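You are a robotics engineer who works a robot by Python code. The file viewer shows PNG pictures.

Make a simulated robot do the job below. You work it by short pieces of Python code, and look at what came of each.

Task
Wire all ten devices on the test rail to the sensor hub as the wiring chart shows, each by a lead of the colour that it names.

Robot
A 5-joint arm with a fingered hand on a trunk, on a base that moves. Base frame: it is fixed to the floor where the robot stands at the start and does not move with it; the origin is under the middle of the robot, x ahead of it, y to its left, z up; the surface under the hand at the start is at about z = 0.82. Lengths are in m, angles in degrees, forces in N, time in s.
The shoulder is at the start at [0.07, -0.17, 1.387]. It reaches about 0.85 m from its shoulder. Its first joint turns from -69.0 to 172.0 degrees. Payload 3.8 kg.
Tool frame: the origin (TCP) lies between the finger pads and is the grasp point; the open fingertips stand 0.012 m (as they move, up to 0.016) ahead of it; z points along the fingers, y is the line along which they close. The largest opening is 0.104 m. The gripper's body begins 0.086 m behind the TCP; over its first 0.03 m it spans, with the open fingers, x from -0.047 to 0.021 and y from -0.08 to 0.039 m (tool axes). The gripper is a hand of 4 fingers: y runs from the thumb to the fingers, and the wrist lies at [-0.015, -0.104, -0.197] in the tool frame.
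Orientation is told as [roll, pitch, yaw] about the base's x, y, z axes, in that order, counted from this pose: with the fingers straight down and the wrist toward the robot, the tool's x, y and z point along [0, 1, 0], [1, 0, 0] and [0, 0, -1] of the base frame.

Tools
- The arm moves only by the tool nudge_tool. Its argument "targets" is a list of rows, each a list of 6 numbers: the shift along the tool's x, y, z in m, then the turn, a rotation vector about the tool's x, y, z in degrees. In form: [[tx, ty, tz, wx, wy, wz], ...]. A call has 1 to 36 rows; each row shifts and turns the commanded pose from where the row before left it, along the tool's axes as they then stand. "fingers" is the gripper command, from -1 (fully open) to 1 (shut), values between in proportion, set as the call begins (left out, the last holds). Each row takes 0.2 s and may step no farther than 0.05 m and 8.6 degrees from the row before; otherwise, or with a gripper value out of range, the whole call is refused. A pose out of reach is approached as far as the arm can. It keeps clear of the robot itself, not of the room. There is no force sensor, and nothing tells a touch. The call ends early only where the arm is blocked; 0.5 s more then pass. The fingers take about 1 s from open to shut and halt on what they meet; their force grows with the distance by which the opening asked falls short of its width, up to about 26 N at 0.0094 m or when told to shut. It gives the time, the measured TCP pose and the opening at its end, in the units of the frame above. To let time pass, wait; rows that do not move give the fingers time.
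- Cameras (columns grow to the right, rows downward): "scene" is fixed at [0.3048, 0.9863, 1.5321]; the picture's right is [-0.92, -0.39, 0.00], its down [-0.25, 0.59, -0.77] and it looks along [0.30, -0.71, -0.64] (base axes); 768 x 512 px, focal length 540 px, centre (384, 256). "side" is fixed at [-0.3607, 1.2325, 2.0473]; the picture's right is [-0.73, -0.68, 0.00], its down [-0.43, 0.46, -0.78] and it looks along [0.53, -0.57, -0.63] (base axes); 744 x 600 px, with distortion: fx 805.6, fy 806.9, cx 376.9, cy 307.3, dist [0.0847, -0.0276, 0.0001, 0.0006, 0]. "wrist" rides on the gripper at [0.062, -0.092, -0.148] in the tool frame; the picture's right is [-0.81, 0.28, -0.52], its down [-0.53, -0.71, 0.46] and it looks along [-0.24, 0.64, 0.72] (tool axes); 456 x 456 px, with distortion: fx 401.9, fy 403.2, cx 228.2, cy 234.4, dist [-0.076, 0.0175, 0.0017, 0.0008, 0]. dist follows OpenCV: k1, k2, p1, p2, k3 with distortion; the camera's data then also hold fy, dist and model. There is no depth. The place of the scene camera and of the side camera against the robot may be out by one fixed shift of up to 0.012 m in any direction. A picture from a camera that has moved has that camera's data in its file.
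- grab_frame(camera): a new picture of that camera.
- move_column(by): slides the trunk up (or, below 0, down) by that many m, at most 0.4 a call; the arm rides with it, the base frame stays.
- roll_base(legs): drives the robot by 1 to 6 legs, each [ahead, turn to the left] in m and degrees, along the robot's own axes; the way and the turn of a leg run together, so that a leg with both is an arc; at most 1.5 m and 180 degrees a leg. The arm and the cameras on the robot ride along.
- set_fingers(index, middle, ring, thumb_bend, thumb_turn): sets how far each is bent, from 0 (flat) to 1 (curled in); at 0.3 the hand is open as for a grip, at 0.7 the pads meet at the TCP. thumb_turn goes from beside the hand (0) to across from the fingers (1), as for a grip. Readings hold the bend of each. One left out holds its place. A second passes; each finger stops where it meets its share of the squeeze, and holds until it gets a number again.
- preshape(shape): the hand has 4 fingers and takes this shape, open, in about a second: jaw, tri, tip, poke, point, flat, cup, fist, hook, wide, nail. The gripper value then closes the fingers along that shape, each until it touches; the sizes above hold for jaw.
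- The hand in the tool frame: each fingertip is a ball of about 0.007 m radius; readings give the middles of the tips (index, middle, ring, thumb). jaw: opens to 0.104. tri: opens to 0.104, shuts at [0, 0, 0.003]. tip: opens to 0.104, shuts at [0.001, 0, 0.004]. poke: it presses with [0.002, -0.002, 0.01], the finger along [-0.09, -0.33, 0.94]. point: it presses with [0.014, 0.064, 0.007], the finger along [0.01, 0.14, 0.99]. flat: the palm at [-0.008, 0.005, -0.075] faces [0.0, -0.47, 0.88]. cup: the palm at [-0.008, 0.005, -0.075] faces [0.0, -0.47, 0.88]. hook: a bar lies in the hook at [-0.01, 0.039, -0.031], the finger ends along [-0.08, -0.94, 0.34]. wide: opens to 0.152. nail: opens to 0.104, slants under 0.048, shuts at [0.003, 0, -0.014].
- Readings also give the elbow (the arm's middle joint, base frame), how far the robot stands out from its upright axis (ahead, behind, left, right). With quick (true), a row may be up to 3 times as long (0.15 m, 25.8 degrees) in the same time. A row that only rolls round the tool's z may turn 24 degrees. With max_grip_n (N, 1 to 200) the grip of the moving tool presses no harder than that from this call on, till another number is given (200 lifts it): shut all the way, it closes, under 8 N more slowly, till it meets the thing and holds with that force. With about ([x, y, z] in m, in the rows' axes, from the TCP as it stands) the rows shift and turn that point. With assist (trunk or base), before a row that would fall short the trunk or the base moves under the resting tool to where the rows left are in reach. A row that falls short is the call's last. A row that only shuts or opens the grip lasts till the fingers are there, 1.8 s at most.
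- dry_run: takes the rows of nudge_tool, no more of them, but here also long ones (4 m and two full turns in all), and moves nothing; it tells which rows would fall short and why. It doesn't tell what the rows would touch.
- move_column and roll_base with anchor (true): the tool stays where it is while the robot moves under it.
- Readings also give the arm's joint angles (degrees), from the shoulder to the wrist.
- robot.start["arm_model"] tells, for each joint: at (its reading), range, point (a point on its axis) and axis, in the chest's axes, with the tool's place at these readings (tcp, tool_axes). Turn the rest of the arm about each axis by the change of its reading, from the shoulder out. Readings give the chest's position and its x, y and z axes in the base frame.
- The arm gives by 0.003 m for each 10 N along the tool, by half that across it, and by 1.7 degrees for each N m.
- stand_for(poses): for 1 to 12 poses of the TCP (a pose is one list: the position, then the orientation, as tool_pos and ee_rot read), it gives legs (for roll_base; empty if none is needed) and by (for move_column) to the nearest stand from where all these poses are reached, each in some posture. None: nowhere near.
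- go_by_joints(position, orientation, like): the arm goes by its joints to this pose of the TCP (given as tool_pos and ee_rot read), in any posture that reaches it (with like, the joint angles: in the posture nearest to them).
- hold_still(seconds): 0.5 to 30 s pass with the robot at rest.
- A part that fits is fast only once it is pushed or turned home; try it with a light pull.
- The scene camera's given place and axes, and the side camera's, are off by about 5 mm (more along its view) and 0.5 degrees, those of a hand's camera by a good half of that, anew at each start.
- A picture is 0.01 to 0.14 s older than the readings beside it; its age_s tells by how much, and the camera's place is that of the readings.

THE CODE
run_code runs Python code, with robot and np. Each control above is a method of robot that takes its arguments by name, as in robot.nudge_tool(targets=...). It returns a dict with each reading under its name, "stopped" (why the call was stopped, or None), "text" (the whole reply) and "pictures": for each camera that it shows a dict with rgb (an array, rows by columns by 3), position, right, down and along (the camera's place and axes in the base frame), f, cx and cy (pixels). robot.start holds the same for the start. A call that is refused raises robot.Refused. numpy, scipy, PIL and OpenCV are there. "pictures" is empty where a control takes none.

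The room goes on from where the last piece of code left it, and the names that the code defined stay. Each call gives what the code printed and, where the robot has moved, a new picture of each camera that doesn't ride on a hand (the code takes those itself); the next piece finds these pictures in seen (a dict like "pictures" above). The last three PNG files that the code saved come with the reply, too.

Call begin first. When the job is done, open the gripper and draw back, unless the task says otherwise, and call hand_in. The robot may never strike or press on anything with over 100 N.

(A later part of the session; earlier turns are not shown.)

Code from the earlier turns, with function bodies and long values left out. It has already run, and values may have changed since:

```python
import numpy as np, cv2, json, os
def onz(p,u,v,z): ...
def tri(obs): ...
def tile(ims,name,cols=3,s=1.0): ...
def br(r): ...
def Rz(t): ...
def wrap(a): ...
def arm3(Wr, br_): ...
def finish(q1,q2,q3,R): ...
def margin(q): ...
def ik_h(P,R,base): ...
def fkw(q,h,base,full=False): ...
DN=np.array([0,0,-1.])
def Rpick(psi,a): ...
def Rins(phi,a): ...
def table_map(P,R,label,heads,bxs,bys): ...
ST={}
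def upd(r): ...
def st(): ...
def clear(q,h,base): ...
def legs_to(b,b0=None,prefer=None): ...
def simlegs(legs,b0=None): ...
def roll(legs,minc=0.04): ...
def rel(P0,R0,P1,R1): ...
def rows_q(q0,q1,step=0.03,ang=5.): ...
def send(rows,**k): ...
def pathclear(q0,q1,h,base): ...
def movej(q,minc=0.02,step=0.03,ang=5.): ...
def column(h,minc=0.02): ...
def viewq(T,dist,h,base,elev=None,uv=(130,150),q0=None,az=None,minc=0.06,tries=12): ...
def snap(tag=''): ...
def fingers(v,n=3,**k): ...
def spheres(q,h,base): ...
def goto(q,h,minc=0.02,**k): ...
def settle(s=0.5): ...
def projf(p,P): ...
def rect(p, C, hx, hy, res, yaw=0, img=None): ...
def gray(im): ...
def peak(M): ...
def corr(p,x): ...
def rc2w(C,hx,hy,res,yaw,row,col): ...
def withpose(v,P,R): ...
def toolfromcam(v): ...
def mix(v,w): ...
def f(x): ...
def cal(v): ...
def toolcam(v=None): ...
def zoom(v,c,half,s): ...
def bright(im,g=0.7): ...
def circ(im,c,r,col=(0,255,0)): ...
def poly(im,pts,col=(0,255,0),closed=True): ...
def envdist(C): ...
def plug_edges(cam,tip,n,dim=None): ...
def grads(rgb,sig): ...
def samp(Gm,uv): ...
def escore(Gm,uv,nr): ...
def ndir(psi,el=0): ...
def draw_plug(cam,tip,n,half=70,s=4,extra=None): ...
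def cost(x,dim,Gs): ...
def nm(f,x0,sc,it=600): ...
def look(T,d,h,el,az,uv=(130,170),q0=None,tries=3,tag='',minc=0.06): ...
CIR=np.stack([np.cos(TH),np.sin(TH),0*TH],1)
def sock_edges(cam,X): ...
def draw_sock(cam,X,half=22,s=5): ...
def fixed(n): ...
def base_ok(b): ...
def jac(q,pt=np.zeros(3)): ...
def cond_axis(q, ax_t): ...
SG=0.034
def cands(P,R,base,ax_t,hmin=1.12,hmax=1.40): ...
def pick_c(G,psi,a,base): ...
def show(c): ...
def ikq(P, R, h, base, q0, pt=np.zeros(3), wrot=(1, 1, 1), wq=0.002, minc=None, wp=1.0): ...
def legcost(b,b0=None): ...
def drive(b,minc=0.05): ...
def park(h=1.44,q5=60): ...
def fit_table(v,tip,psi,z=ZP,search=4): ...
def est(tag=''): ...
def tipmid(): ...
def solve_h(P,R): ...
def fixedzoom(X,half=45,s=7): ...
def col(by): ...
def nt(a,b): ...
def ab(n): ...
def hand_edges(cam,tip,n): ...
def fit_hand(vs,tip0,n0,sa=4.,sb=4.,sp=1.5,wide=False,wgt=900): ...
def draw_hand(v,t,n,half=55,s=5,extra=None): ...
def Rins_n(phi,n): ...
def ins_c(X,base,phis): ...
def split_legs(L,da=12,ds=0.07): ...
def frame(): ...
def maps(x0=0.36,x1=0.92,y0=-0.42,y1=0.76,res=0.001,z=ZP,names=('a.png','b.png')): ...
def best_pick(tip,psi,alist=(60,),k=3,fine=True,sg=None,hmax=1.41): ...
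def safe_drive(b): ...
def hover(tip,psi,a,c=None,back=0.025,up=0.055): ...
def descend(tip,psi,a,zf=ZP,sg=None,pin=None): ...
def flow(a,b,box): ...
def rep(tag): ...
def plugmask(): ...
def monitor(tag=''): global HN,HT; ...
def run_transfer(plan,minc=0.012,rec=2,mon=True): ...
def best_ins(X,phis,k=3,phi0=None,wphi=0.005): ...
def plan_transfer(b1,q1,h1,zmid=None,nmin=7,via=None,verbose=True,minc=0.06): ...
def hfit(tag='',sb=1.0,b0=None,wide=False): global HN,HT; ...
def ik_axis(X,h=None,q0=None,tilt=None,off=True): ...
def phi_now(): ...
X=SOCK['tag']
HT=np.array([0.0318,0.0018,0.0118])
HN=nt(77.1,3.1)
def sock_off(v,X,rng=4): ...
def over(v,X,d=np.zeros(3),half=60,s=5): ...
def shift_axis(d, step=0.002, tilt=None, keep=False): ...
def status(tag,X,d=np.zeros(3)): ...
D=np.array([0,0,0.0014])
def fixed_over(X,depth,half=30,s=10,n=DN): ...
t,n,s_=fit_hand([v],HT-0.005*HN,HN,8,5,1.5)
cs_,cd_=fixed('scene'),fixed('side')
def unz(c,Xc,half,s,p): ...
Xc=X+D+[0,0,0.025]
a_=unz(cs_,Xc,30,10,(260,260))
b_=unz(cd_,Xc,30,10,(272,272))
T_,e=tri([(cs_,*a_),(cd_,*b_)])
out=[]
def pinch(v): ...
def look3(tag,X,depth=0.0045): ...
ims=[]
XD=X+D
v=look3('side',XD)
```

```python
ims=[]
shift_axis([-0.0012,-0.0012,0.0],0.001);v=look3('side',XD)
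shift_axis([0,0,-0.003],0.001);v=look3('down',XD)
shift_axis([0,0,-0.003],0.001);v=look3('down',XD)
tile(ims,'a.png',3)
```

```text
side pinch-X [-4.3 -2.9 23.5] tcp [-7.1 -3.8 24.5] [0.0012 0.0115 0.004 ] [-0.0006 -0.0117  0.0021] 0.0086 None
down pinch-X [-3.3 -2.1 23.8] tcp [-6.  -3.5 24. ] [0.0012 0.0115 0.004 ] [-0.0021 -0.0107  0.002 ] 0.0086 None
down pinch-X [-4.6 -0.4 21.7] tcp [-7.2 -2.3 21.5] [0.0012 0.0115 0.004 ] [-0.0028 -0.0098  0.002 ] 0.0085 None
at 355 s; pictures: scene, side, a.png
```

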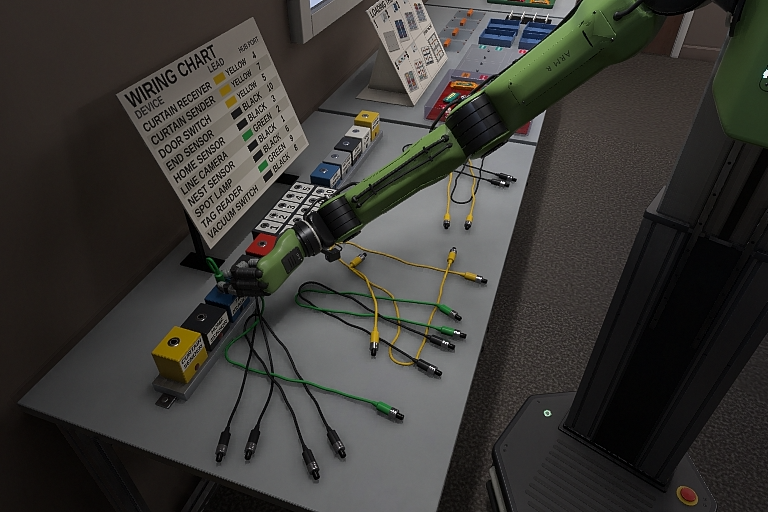

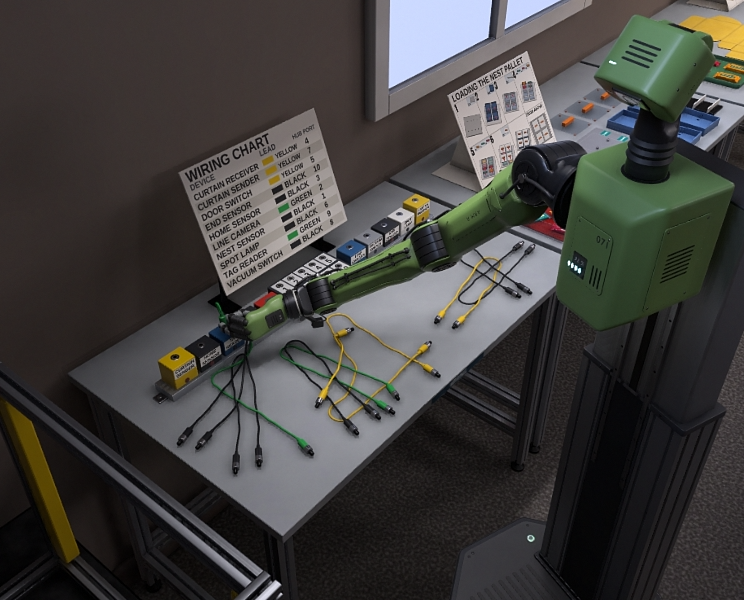

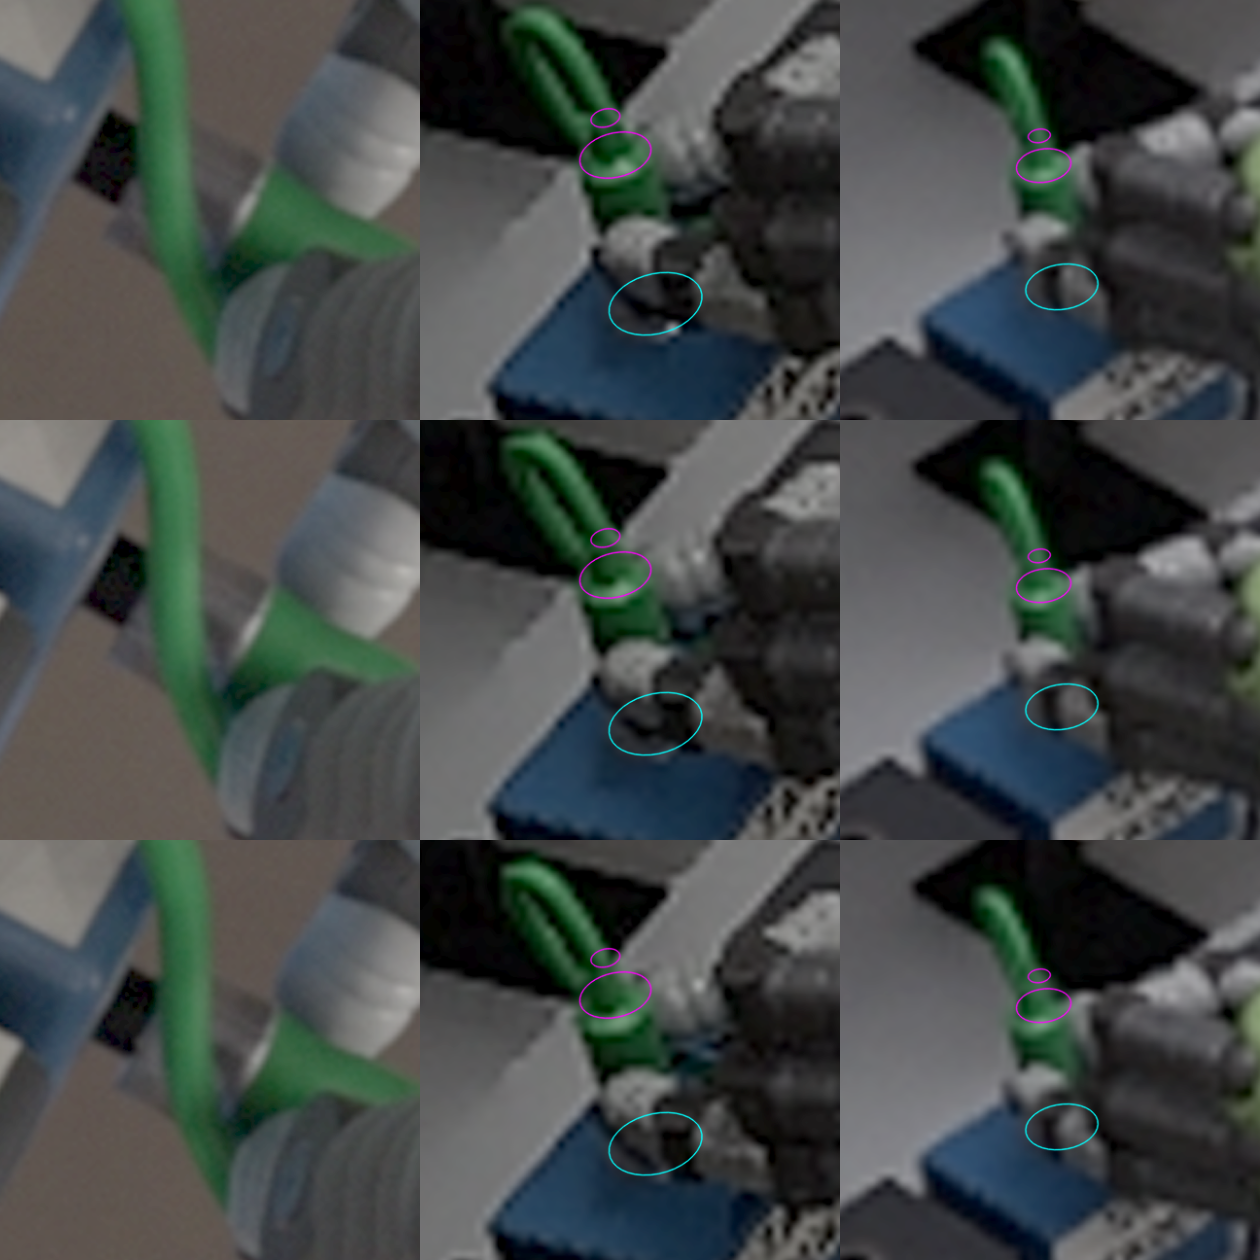

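```python
ims=[]
shift_axis([0.002,0.001,0.0035],0.001);v=look3('unload',XD)
fingers(0.62,4);v=look3('open',XD)
tile(ims,'a.png',3)
```

```text
unload pinch-X [-2.7 -0.7 22.2] tcp [-5.6 -2.6 22.5] [0.0012 0.0115 0.004 ] [-0.0021 -0.0099  0.0027] 0.0086 None
open pinch-X [-1.8 -4.4 18.7] tcp [-4.4 -4.9 19.3] [0.0003 0.0172 0.0037] [-0.0002 -0.0179  0.0017] 0.0212 None
at 360 s; pictures: scene, side, a.png
```

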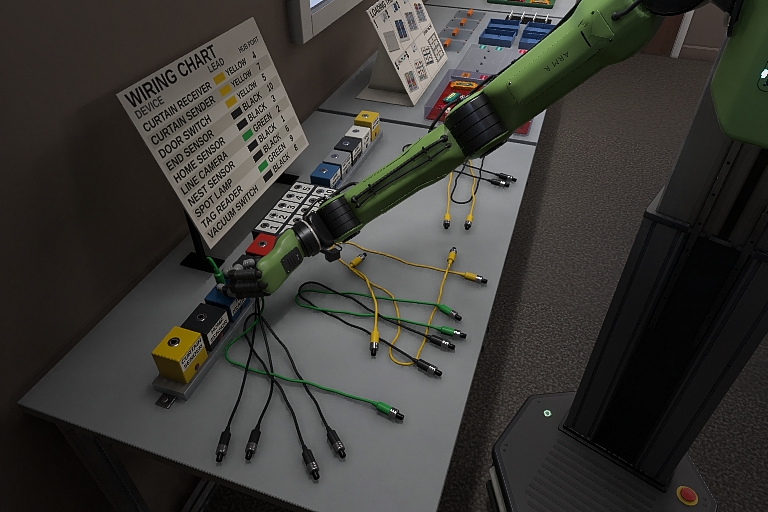

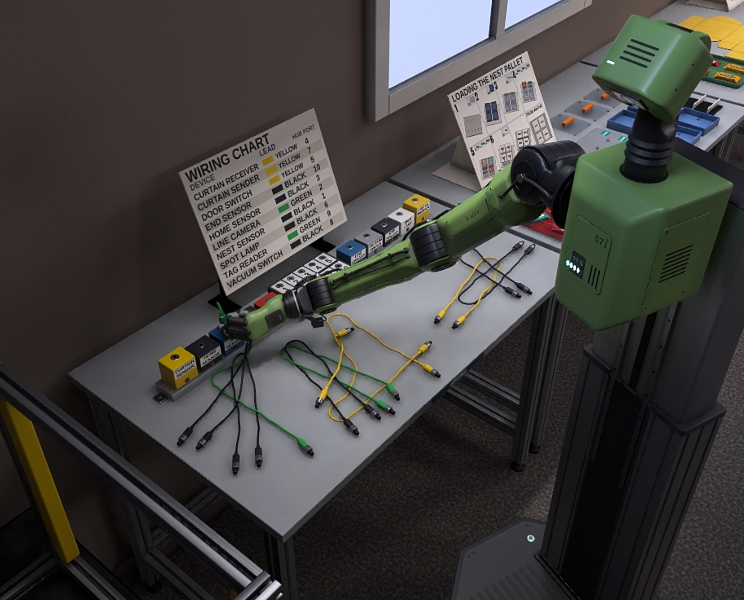

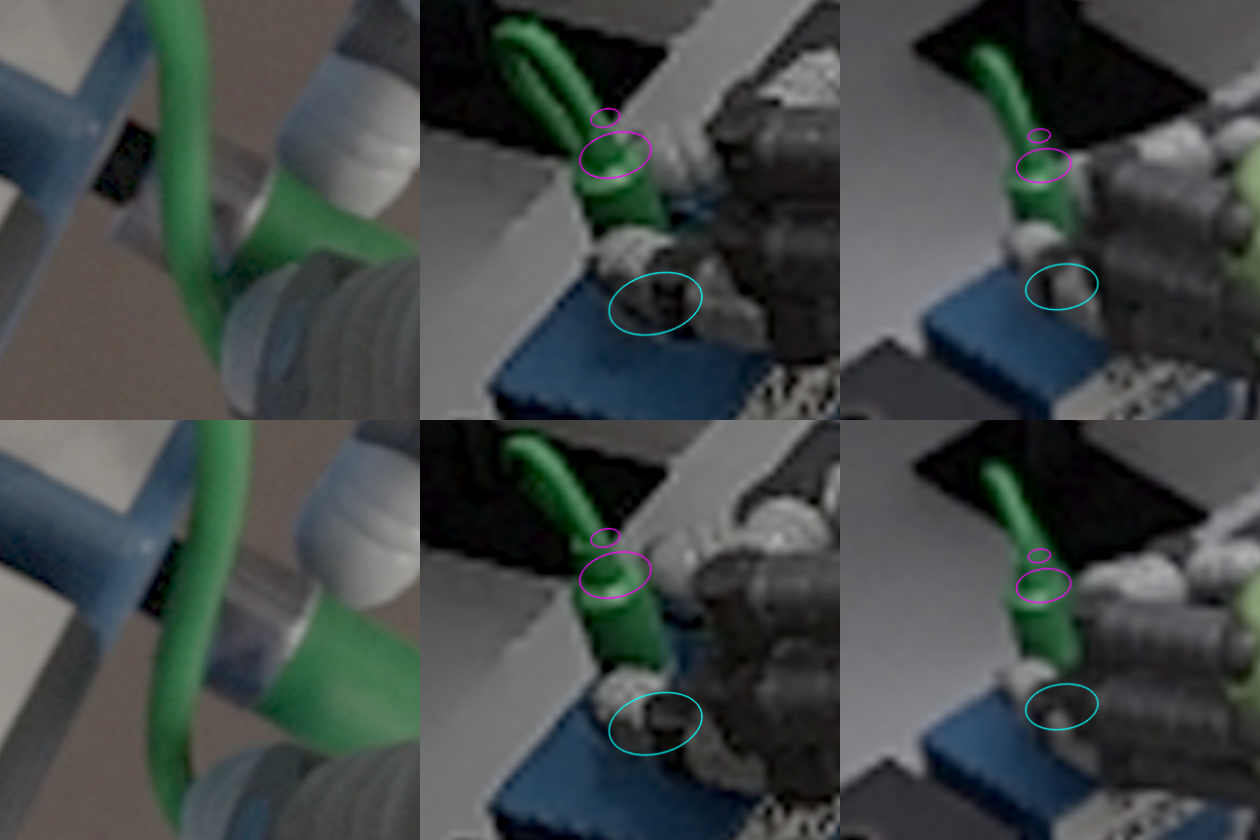

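```python
ims=[]
u=Rz(phi_now())[:,0]
d=XD+np.array([0.0005,0.001,0.027])+0.003*u-pinch(v);print(d)
shift_axis(d,0.002);v=look3('recentre',XD)
fingers(1.0,5,max_grip_n=200);v=look3('shut',XD)
tile(ims,'a.png',3)
```

```text
[0.0051 0.0064 0.0083]
recentre pinch-X [ 5.2  2.3 28.1] tcp [ 1.9  1.6 29.1] [0.0003 0.0172 0.0037] [ 0.0002 -0.018   0.0034] 0.0189 None
shut pinch-X [ 4.9  3.4 28.4] tcp [ 1.8  1.8 29.3] [0.0001 0.0117 0.0041] [ 0.0002 -0.0106  0.003 ] 0.0051 None
at 364 s; pictures: scene, side, a.png
```

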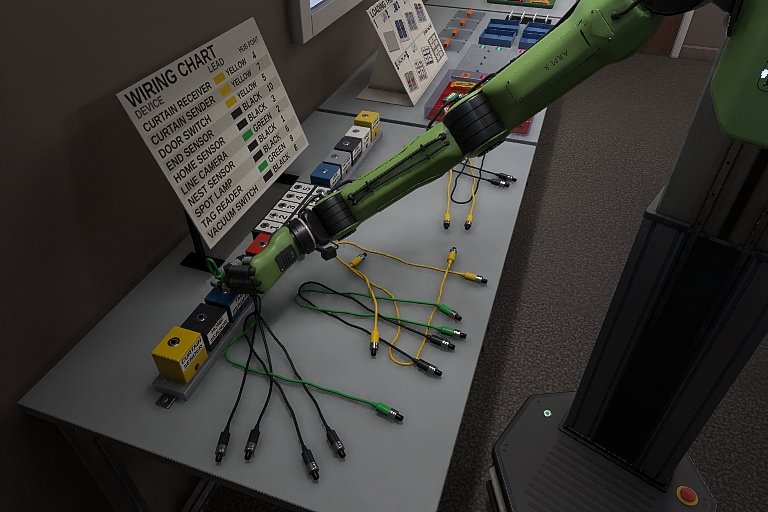

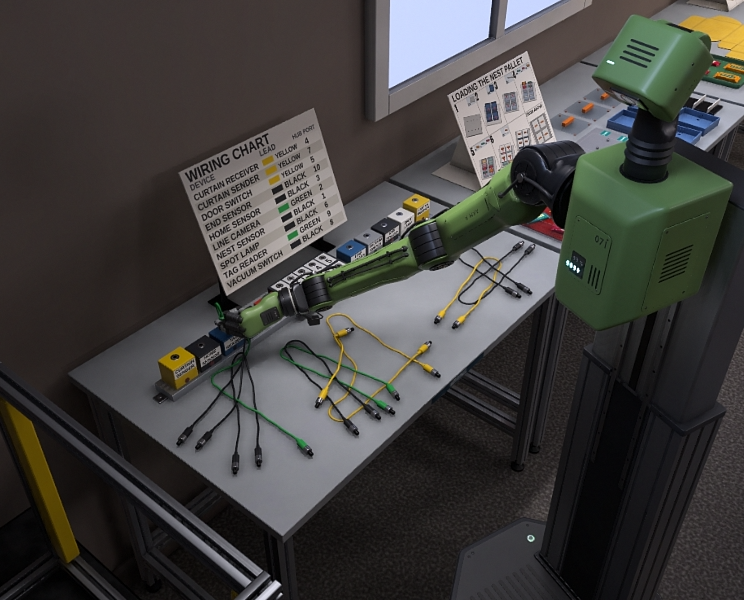

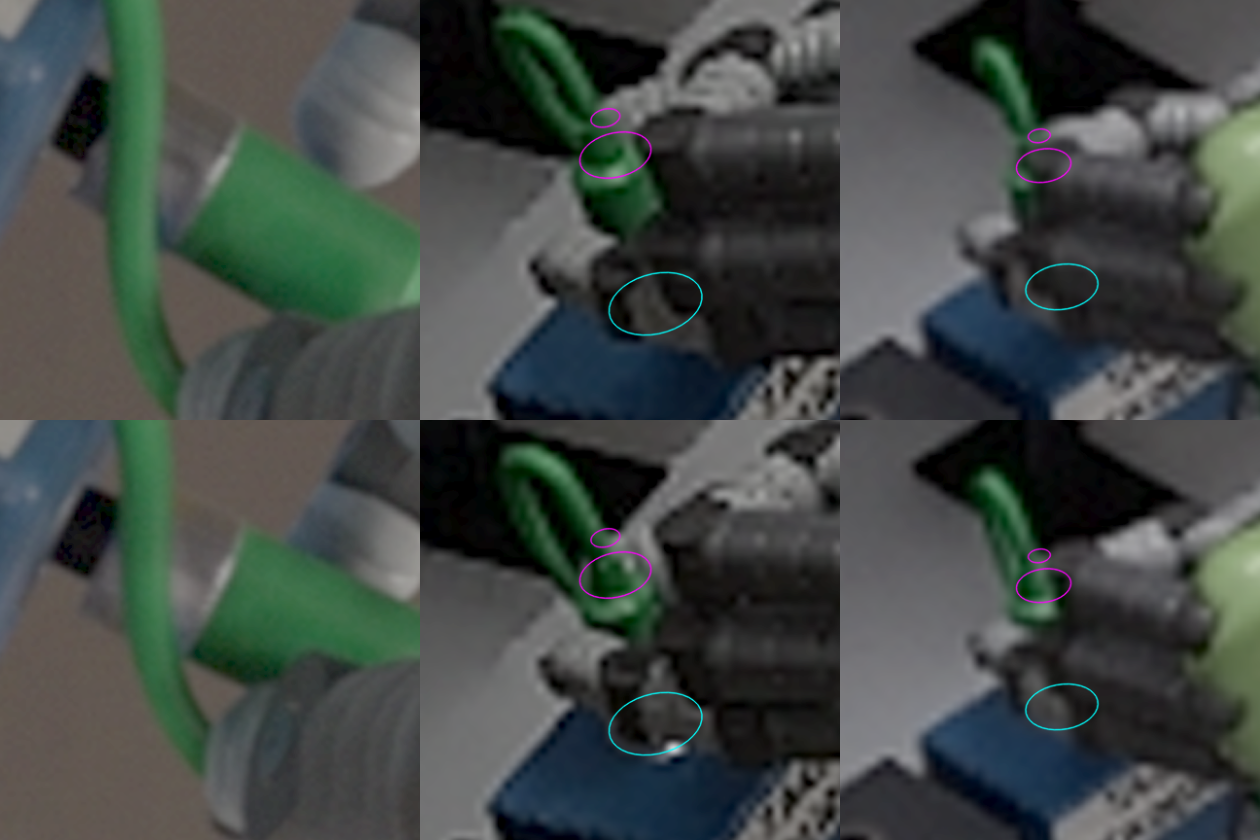

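```python
def look3(tag,X,depth=0.006):
    settle();v=est(tag);print(tag,'pinch-X',np.round((pinch(v)-X)*1000,1),'tcp',np.round((v['Pm']-X)*1000,1),v['tips'][0],v['tips'][3],ST['r']['opening'],ST['r']['stopped'])
    im,m=zoom(v,(195,296),50,4.2);im=bright(im,0.5);r_=np.cross(X-v['position'],DN);r_/=np.linalg.norm(r_)
    for o in(-0.0067,0,0.0067): poly(im,m(projf(v,np.array([X+o*r_,X+o*r_+[0,0,0.035]]))),(0,255,255),False)
    ims.extend([cv2.resize(i,(420,420)) for i in [im]+fixed_over(X,depth,24,9)]);return v
ims=[];yt=ST['R'][:,1]
shift_axis(-0.0035*np.r_[yt[:2],0],0.001);v=look3('right',XD)
shift_axis([0,0,-0.004],0.001);v=look3('down4',XD)
shift_axis([0,0,-0.004],0.001);v=look3('down8',XD)
tile(ims,'a.png',3)
```

```text
right pinch-X [ 5.9  0.7 27.6] tcp [ 2.9 -1.5 28.7] [0.0008 0.0123 0.0044] [-0.0004 -0.01    0.0032] 0.0049 None
down4 pinch-X [ 3.7  2.5 26.6] tcp [ 1.6  0.1 27.5] [0.0008 0.0123 0.0044] [-0.0005 -0.009   0.0014] 0.0047 None
down8 pinch-X [ 4.7  3.  26.5] tcp [ 2.   0.5 26.6] [0.0008 0.0123 0.0044] [-0.0022 -0.0093  0.0023] 0.0047 None
at 370 s; pictures: scene, side, a.png
```

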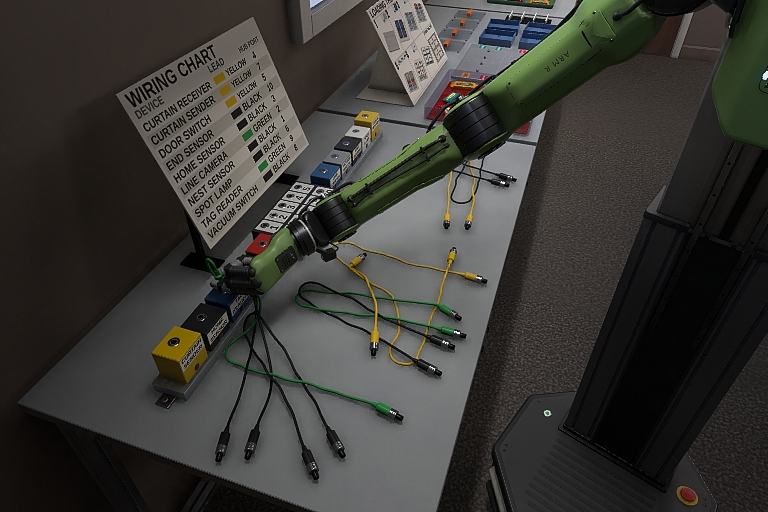

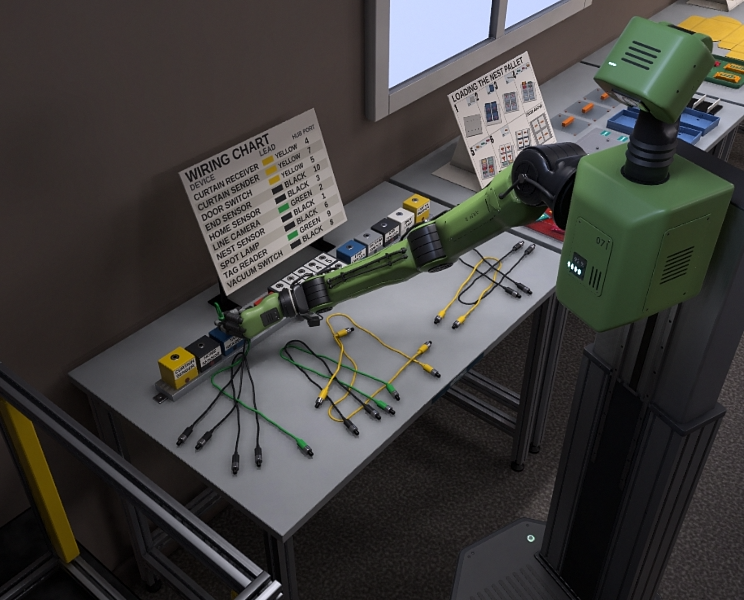

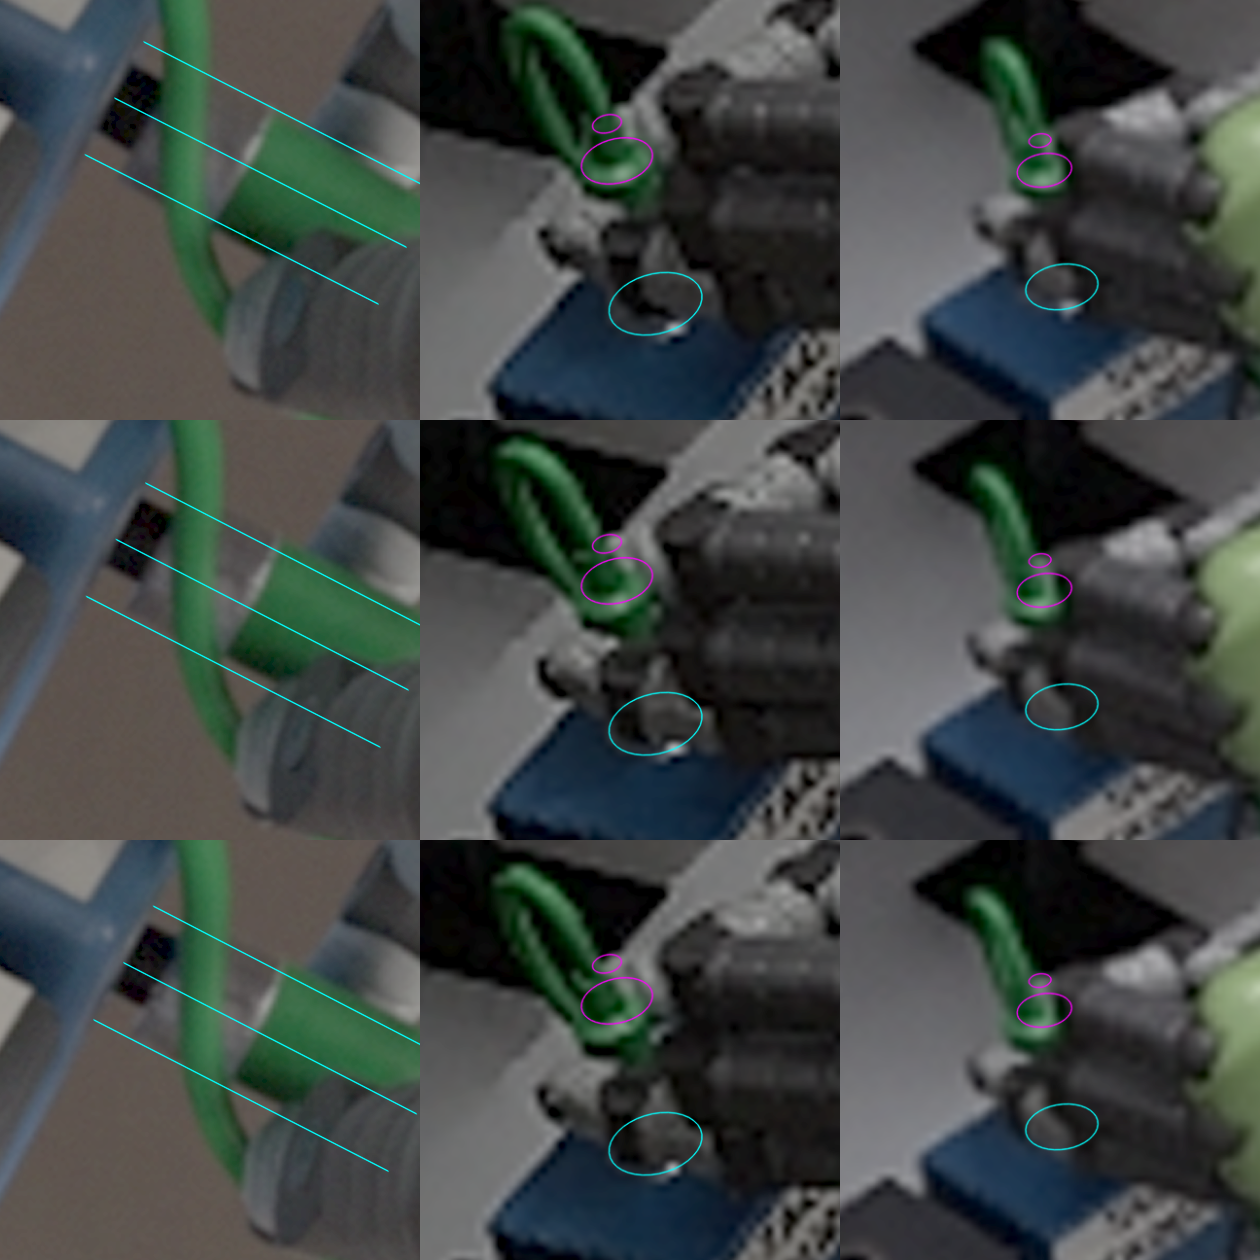

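```python
ims=[]
for k in range(3):
    shift_axis(-0.002*np.r_[yt[:2],0]-0.0004*u,0.0007);v=look3('right%d'%k,XD)
tile(ims,'a.png',3)
```

```text
right0 pinch-X [ 5.5  2.1 26.8] tcp [ 2.5 -0.  26.2] [-0.001   0.0112  0.005 ] [-0.0016 -0.0093  0.0017] 0.0044 None
right1 pinch-X [ 5.8  0.5 25.3] tcp [ 3.4 -3.  25.2] [0.     0.0132 0.0049] [-0.0019 -0.0082  0.0018] 0.0042 None
right2 pinch-X [ 5.8 -0.6 24.3] tcp [ 3.3 -4.  25.1] [0.     0.0132 0.0049] [-0.0002 -0.0084  0.0022] 0.0042 None
at 374 s; pictures: scene, side, a.png
```

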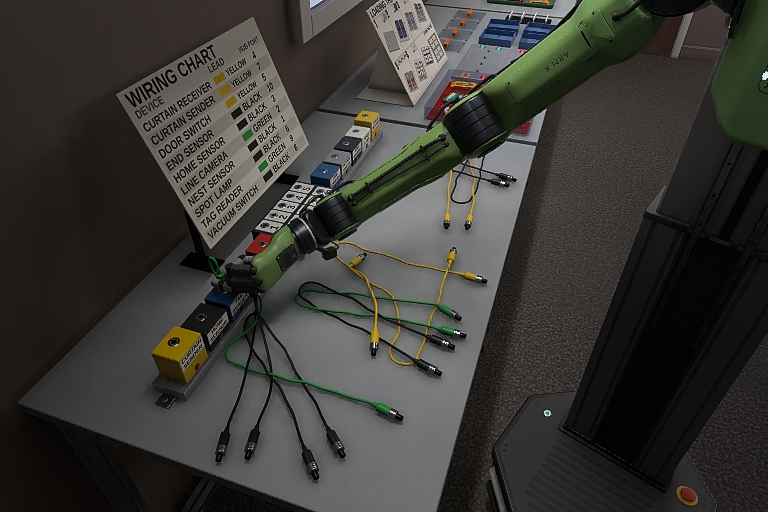

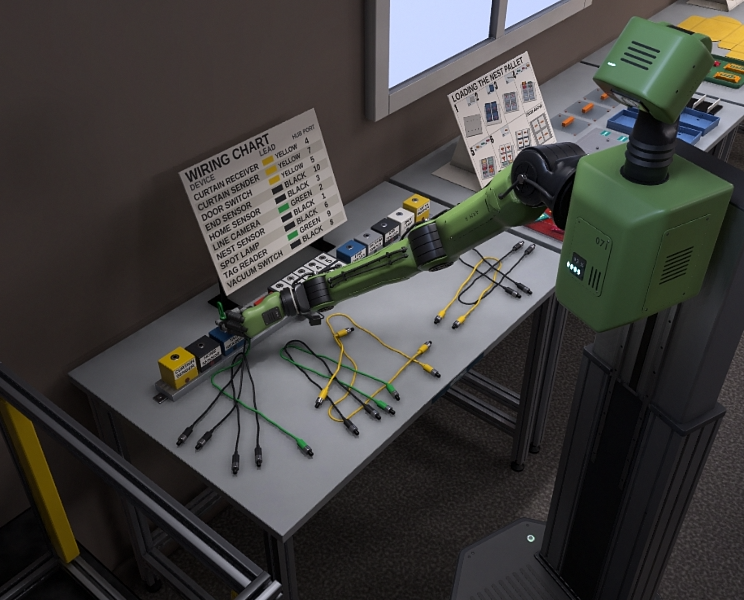

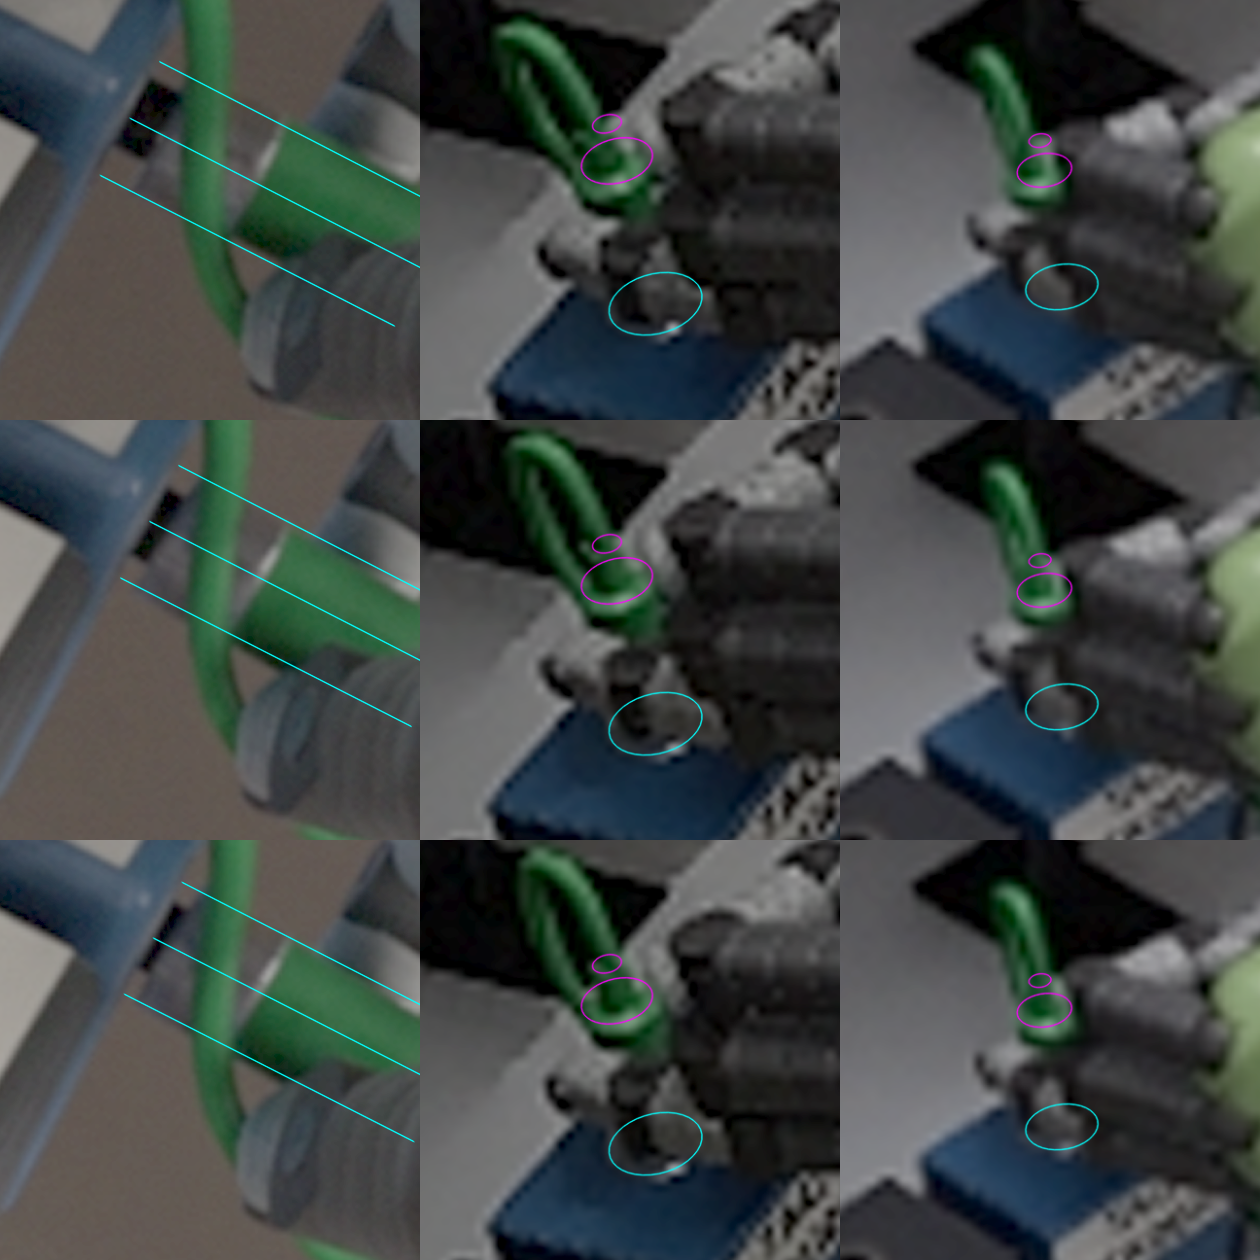

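```python
ims=[]
for k in range(2):
    shift_axis(-0.001*np.r_[yt[:2],0]+[0,0,-0.003],0.0007);v=look3('down%d'%k,XD,0.011)
tile(ims,'a.png',3)
```

```text
down0 pinch-X [ 5.8 -1.4 22.1] tcp [ 3.5 -5.2 22.9] [0.     0.0132 0.0049] [-0.0003 -0.0075  0.002 ] 0.0042 None
down1 pinch-X [ 6.1 -0.  21.6] tcp [ 4.8 -5.  22.1] [0.     0.0132 0.0049] [-0.0007 -0.0046  0.0009] 0.0042 None
at 377 s; pictures: scene, side, a.png
```

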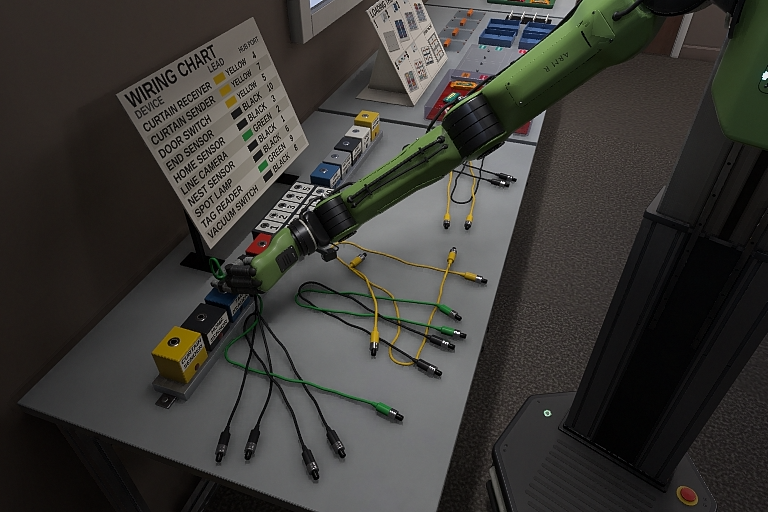

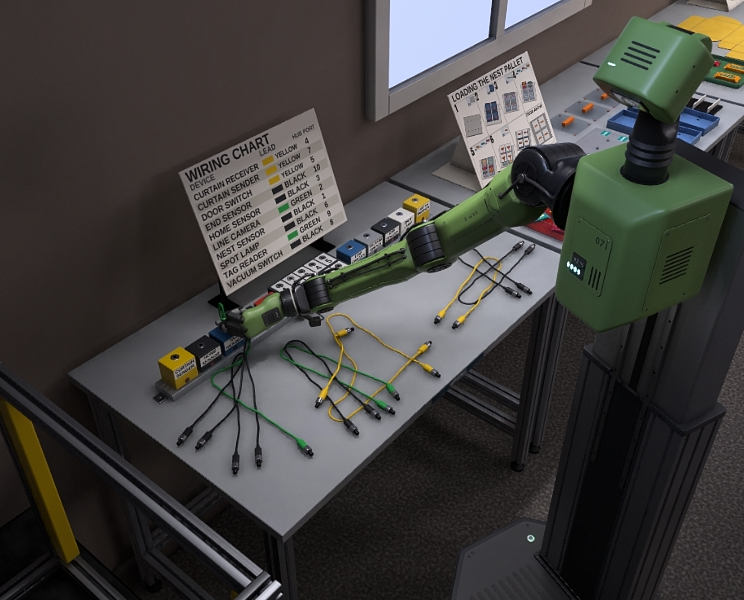

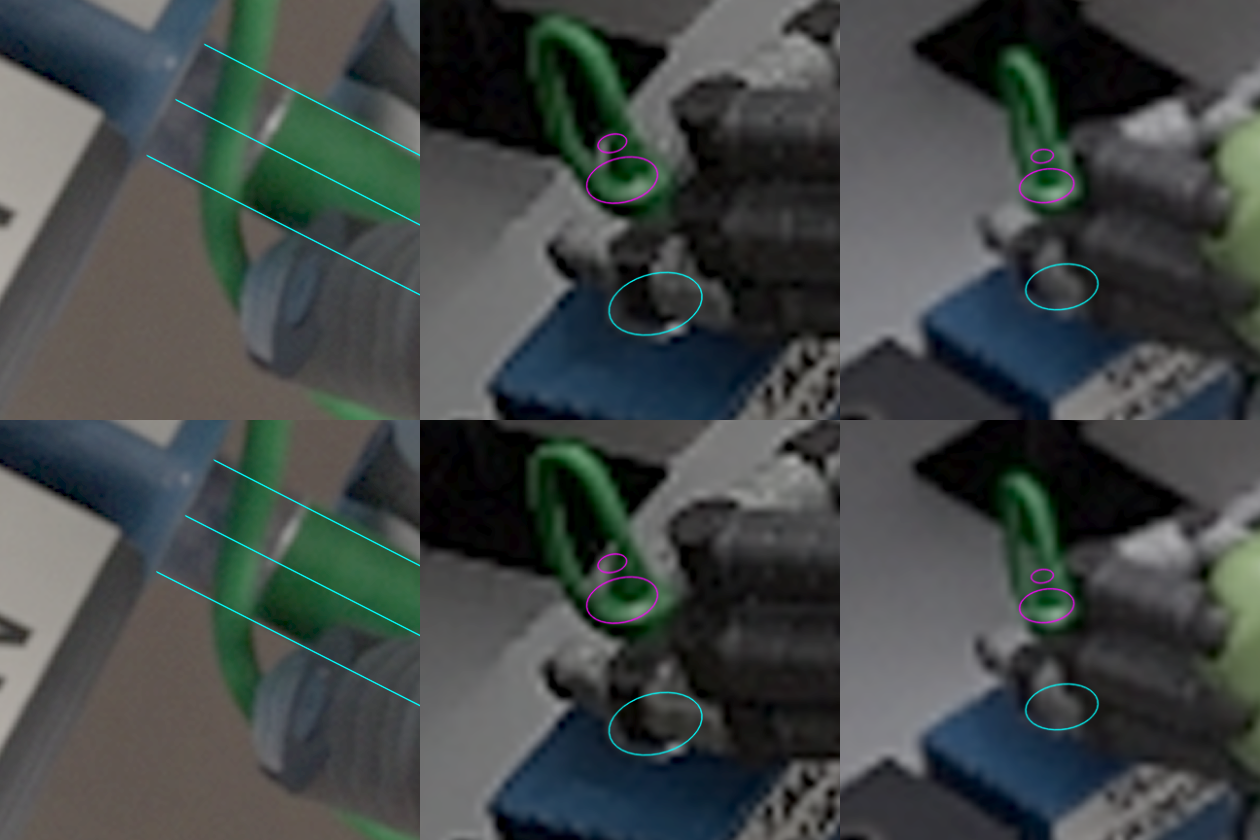

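```python
ims=[]
shift_axis(0.004*np.r_[yt[:2],0]+[0,0,0.007],0.0015);v=look3('unload',XD,0.011)
shift_axis([0,0,0.002],0.001);v=look3('pull2',XD,0.011)
shift_axis([0,0,0.0015],0.001);v=look3('pull3.5',XD,0.011)
tile(ims,'a.png',3)
```

```text
unload pinch-X [ 6.6 -0.4 22.3] tcp [ 5.2 -4.9 23.2] [0.     0.0132 0.0049] [ 0.0001 -0.0055  0.0008] 0.0043 None
pull2 pinch-X [ 5.9  0.  22.5] tcp [ 4.5 -4.5 23.3] [0.     0.0132 0.0049] [ 0.0001 -0.0055  0.0008] 0.0044 None
pull3.5 pinch-X [ 5.5  0.3 23.3] tcp [ 4.2 -4.2 24.2] [0.     0.0132 0.0049] [ 0.0001 -0.0055  0.0008] 0.0045 None
at 381 s; pictures: scene, side, a.png
```

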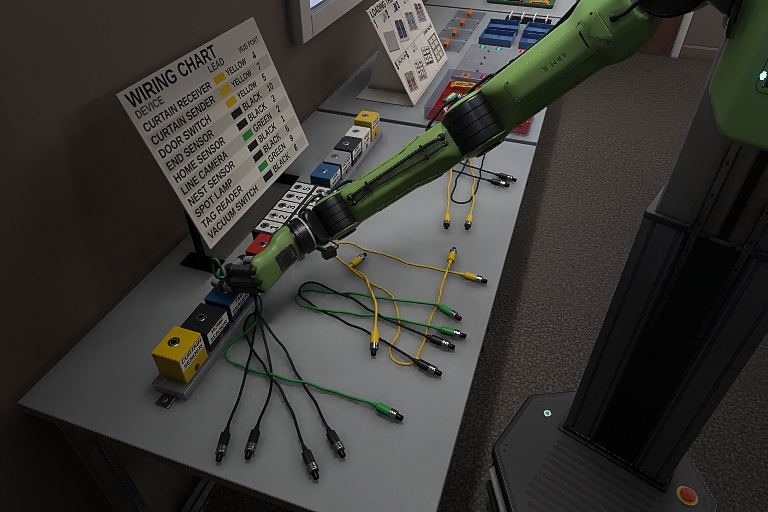

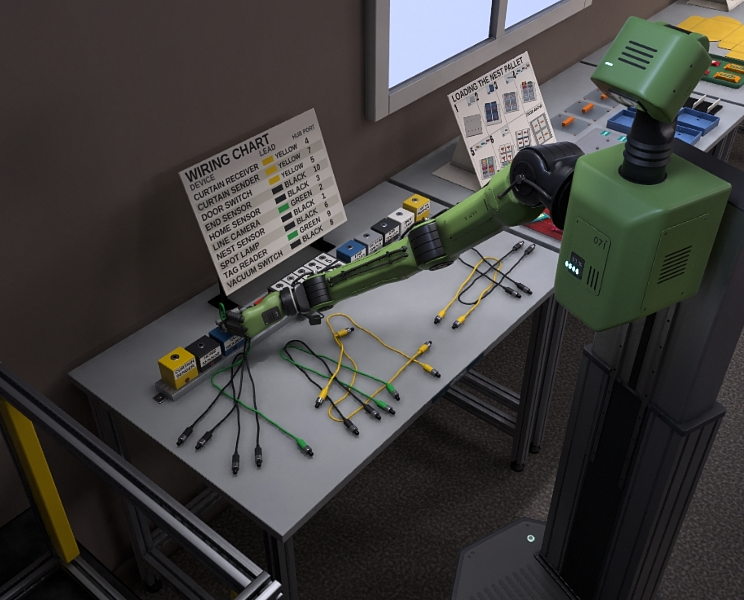

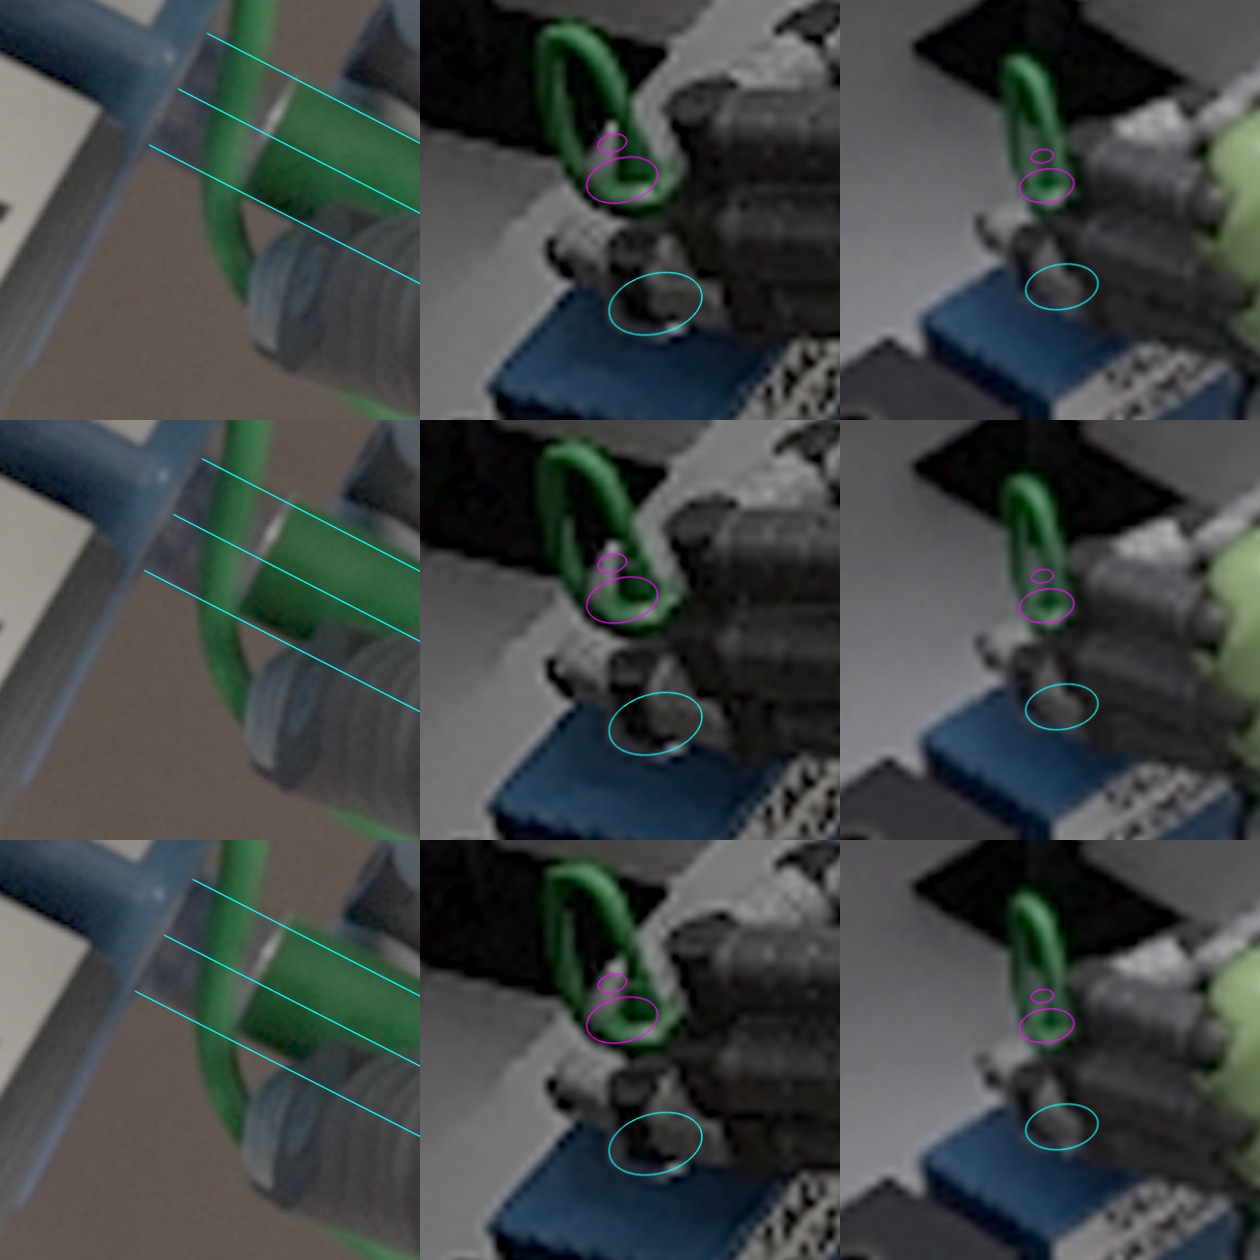

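```python
def shift(d,step=0.008,wrot=(.2,.2,.2)):
    q=ST['q'].copy();P,R=fkw(q,ST['h'],ST['base']);k=int(np.linalg.norm(d)/step)+1;rows=[]
    for i in range(1,k+1):
        qn,ep,er=ikq(P+np.array(d)*i/k,R,ST['h'],ST['base'],q,wrot=wrot,wq=0.03);rows+=list(rows_q(q,qn,0.03,4));q=qn
    return send(rows)
shift_axis([0,0,-0.0035],0.0015);fingers(0.55,5);settle();v=est();ims=[v['rgb']];print(pinch(v)-XD,ST['r']['opening'])
shift(-0.035*u+[0,0,0.008]);v=est();ims.append(v['rgb'])
shift(-0.03*u+[0,0,0.03]);settle();v=est();ims.append(v['rgb']);st()
tile([bright(i) for i in ims],'a.png',3);tile(fixed_over(XD,0.011,50,6),'b.png',2)
```

```text
[ 0.0067 -0.0062  0.0193] 0.0225
t 388.2 stop None P [0.7652 0.4322 0.9444] rpy [-68.4, 6.7, 118.2] q [-15.6  53.7  74.7   5.4 -25.8] h 1.3747 base [ 0.0686  0.1377 73.9791] open 0.0227
at 388 s; pictures: scene, side, a.png, b.png
```

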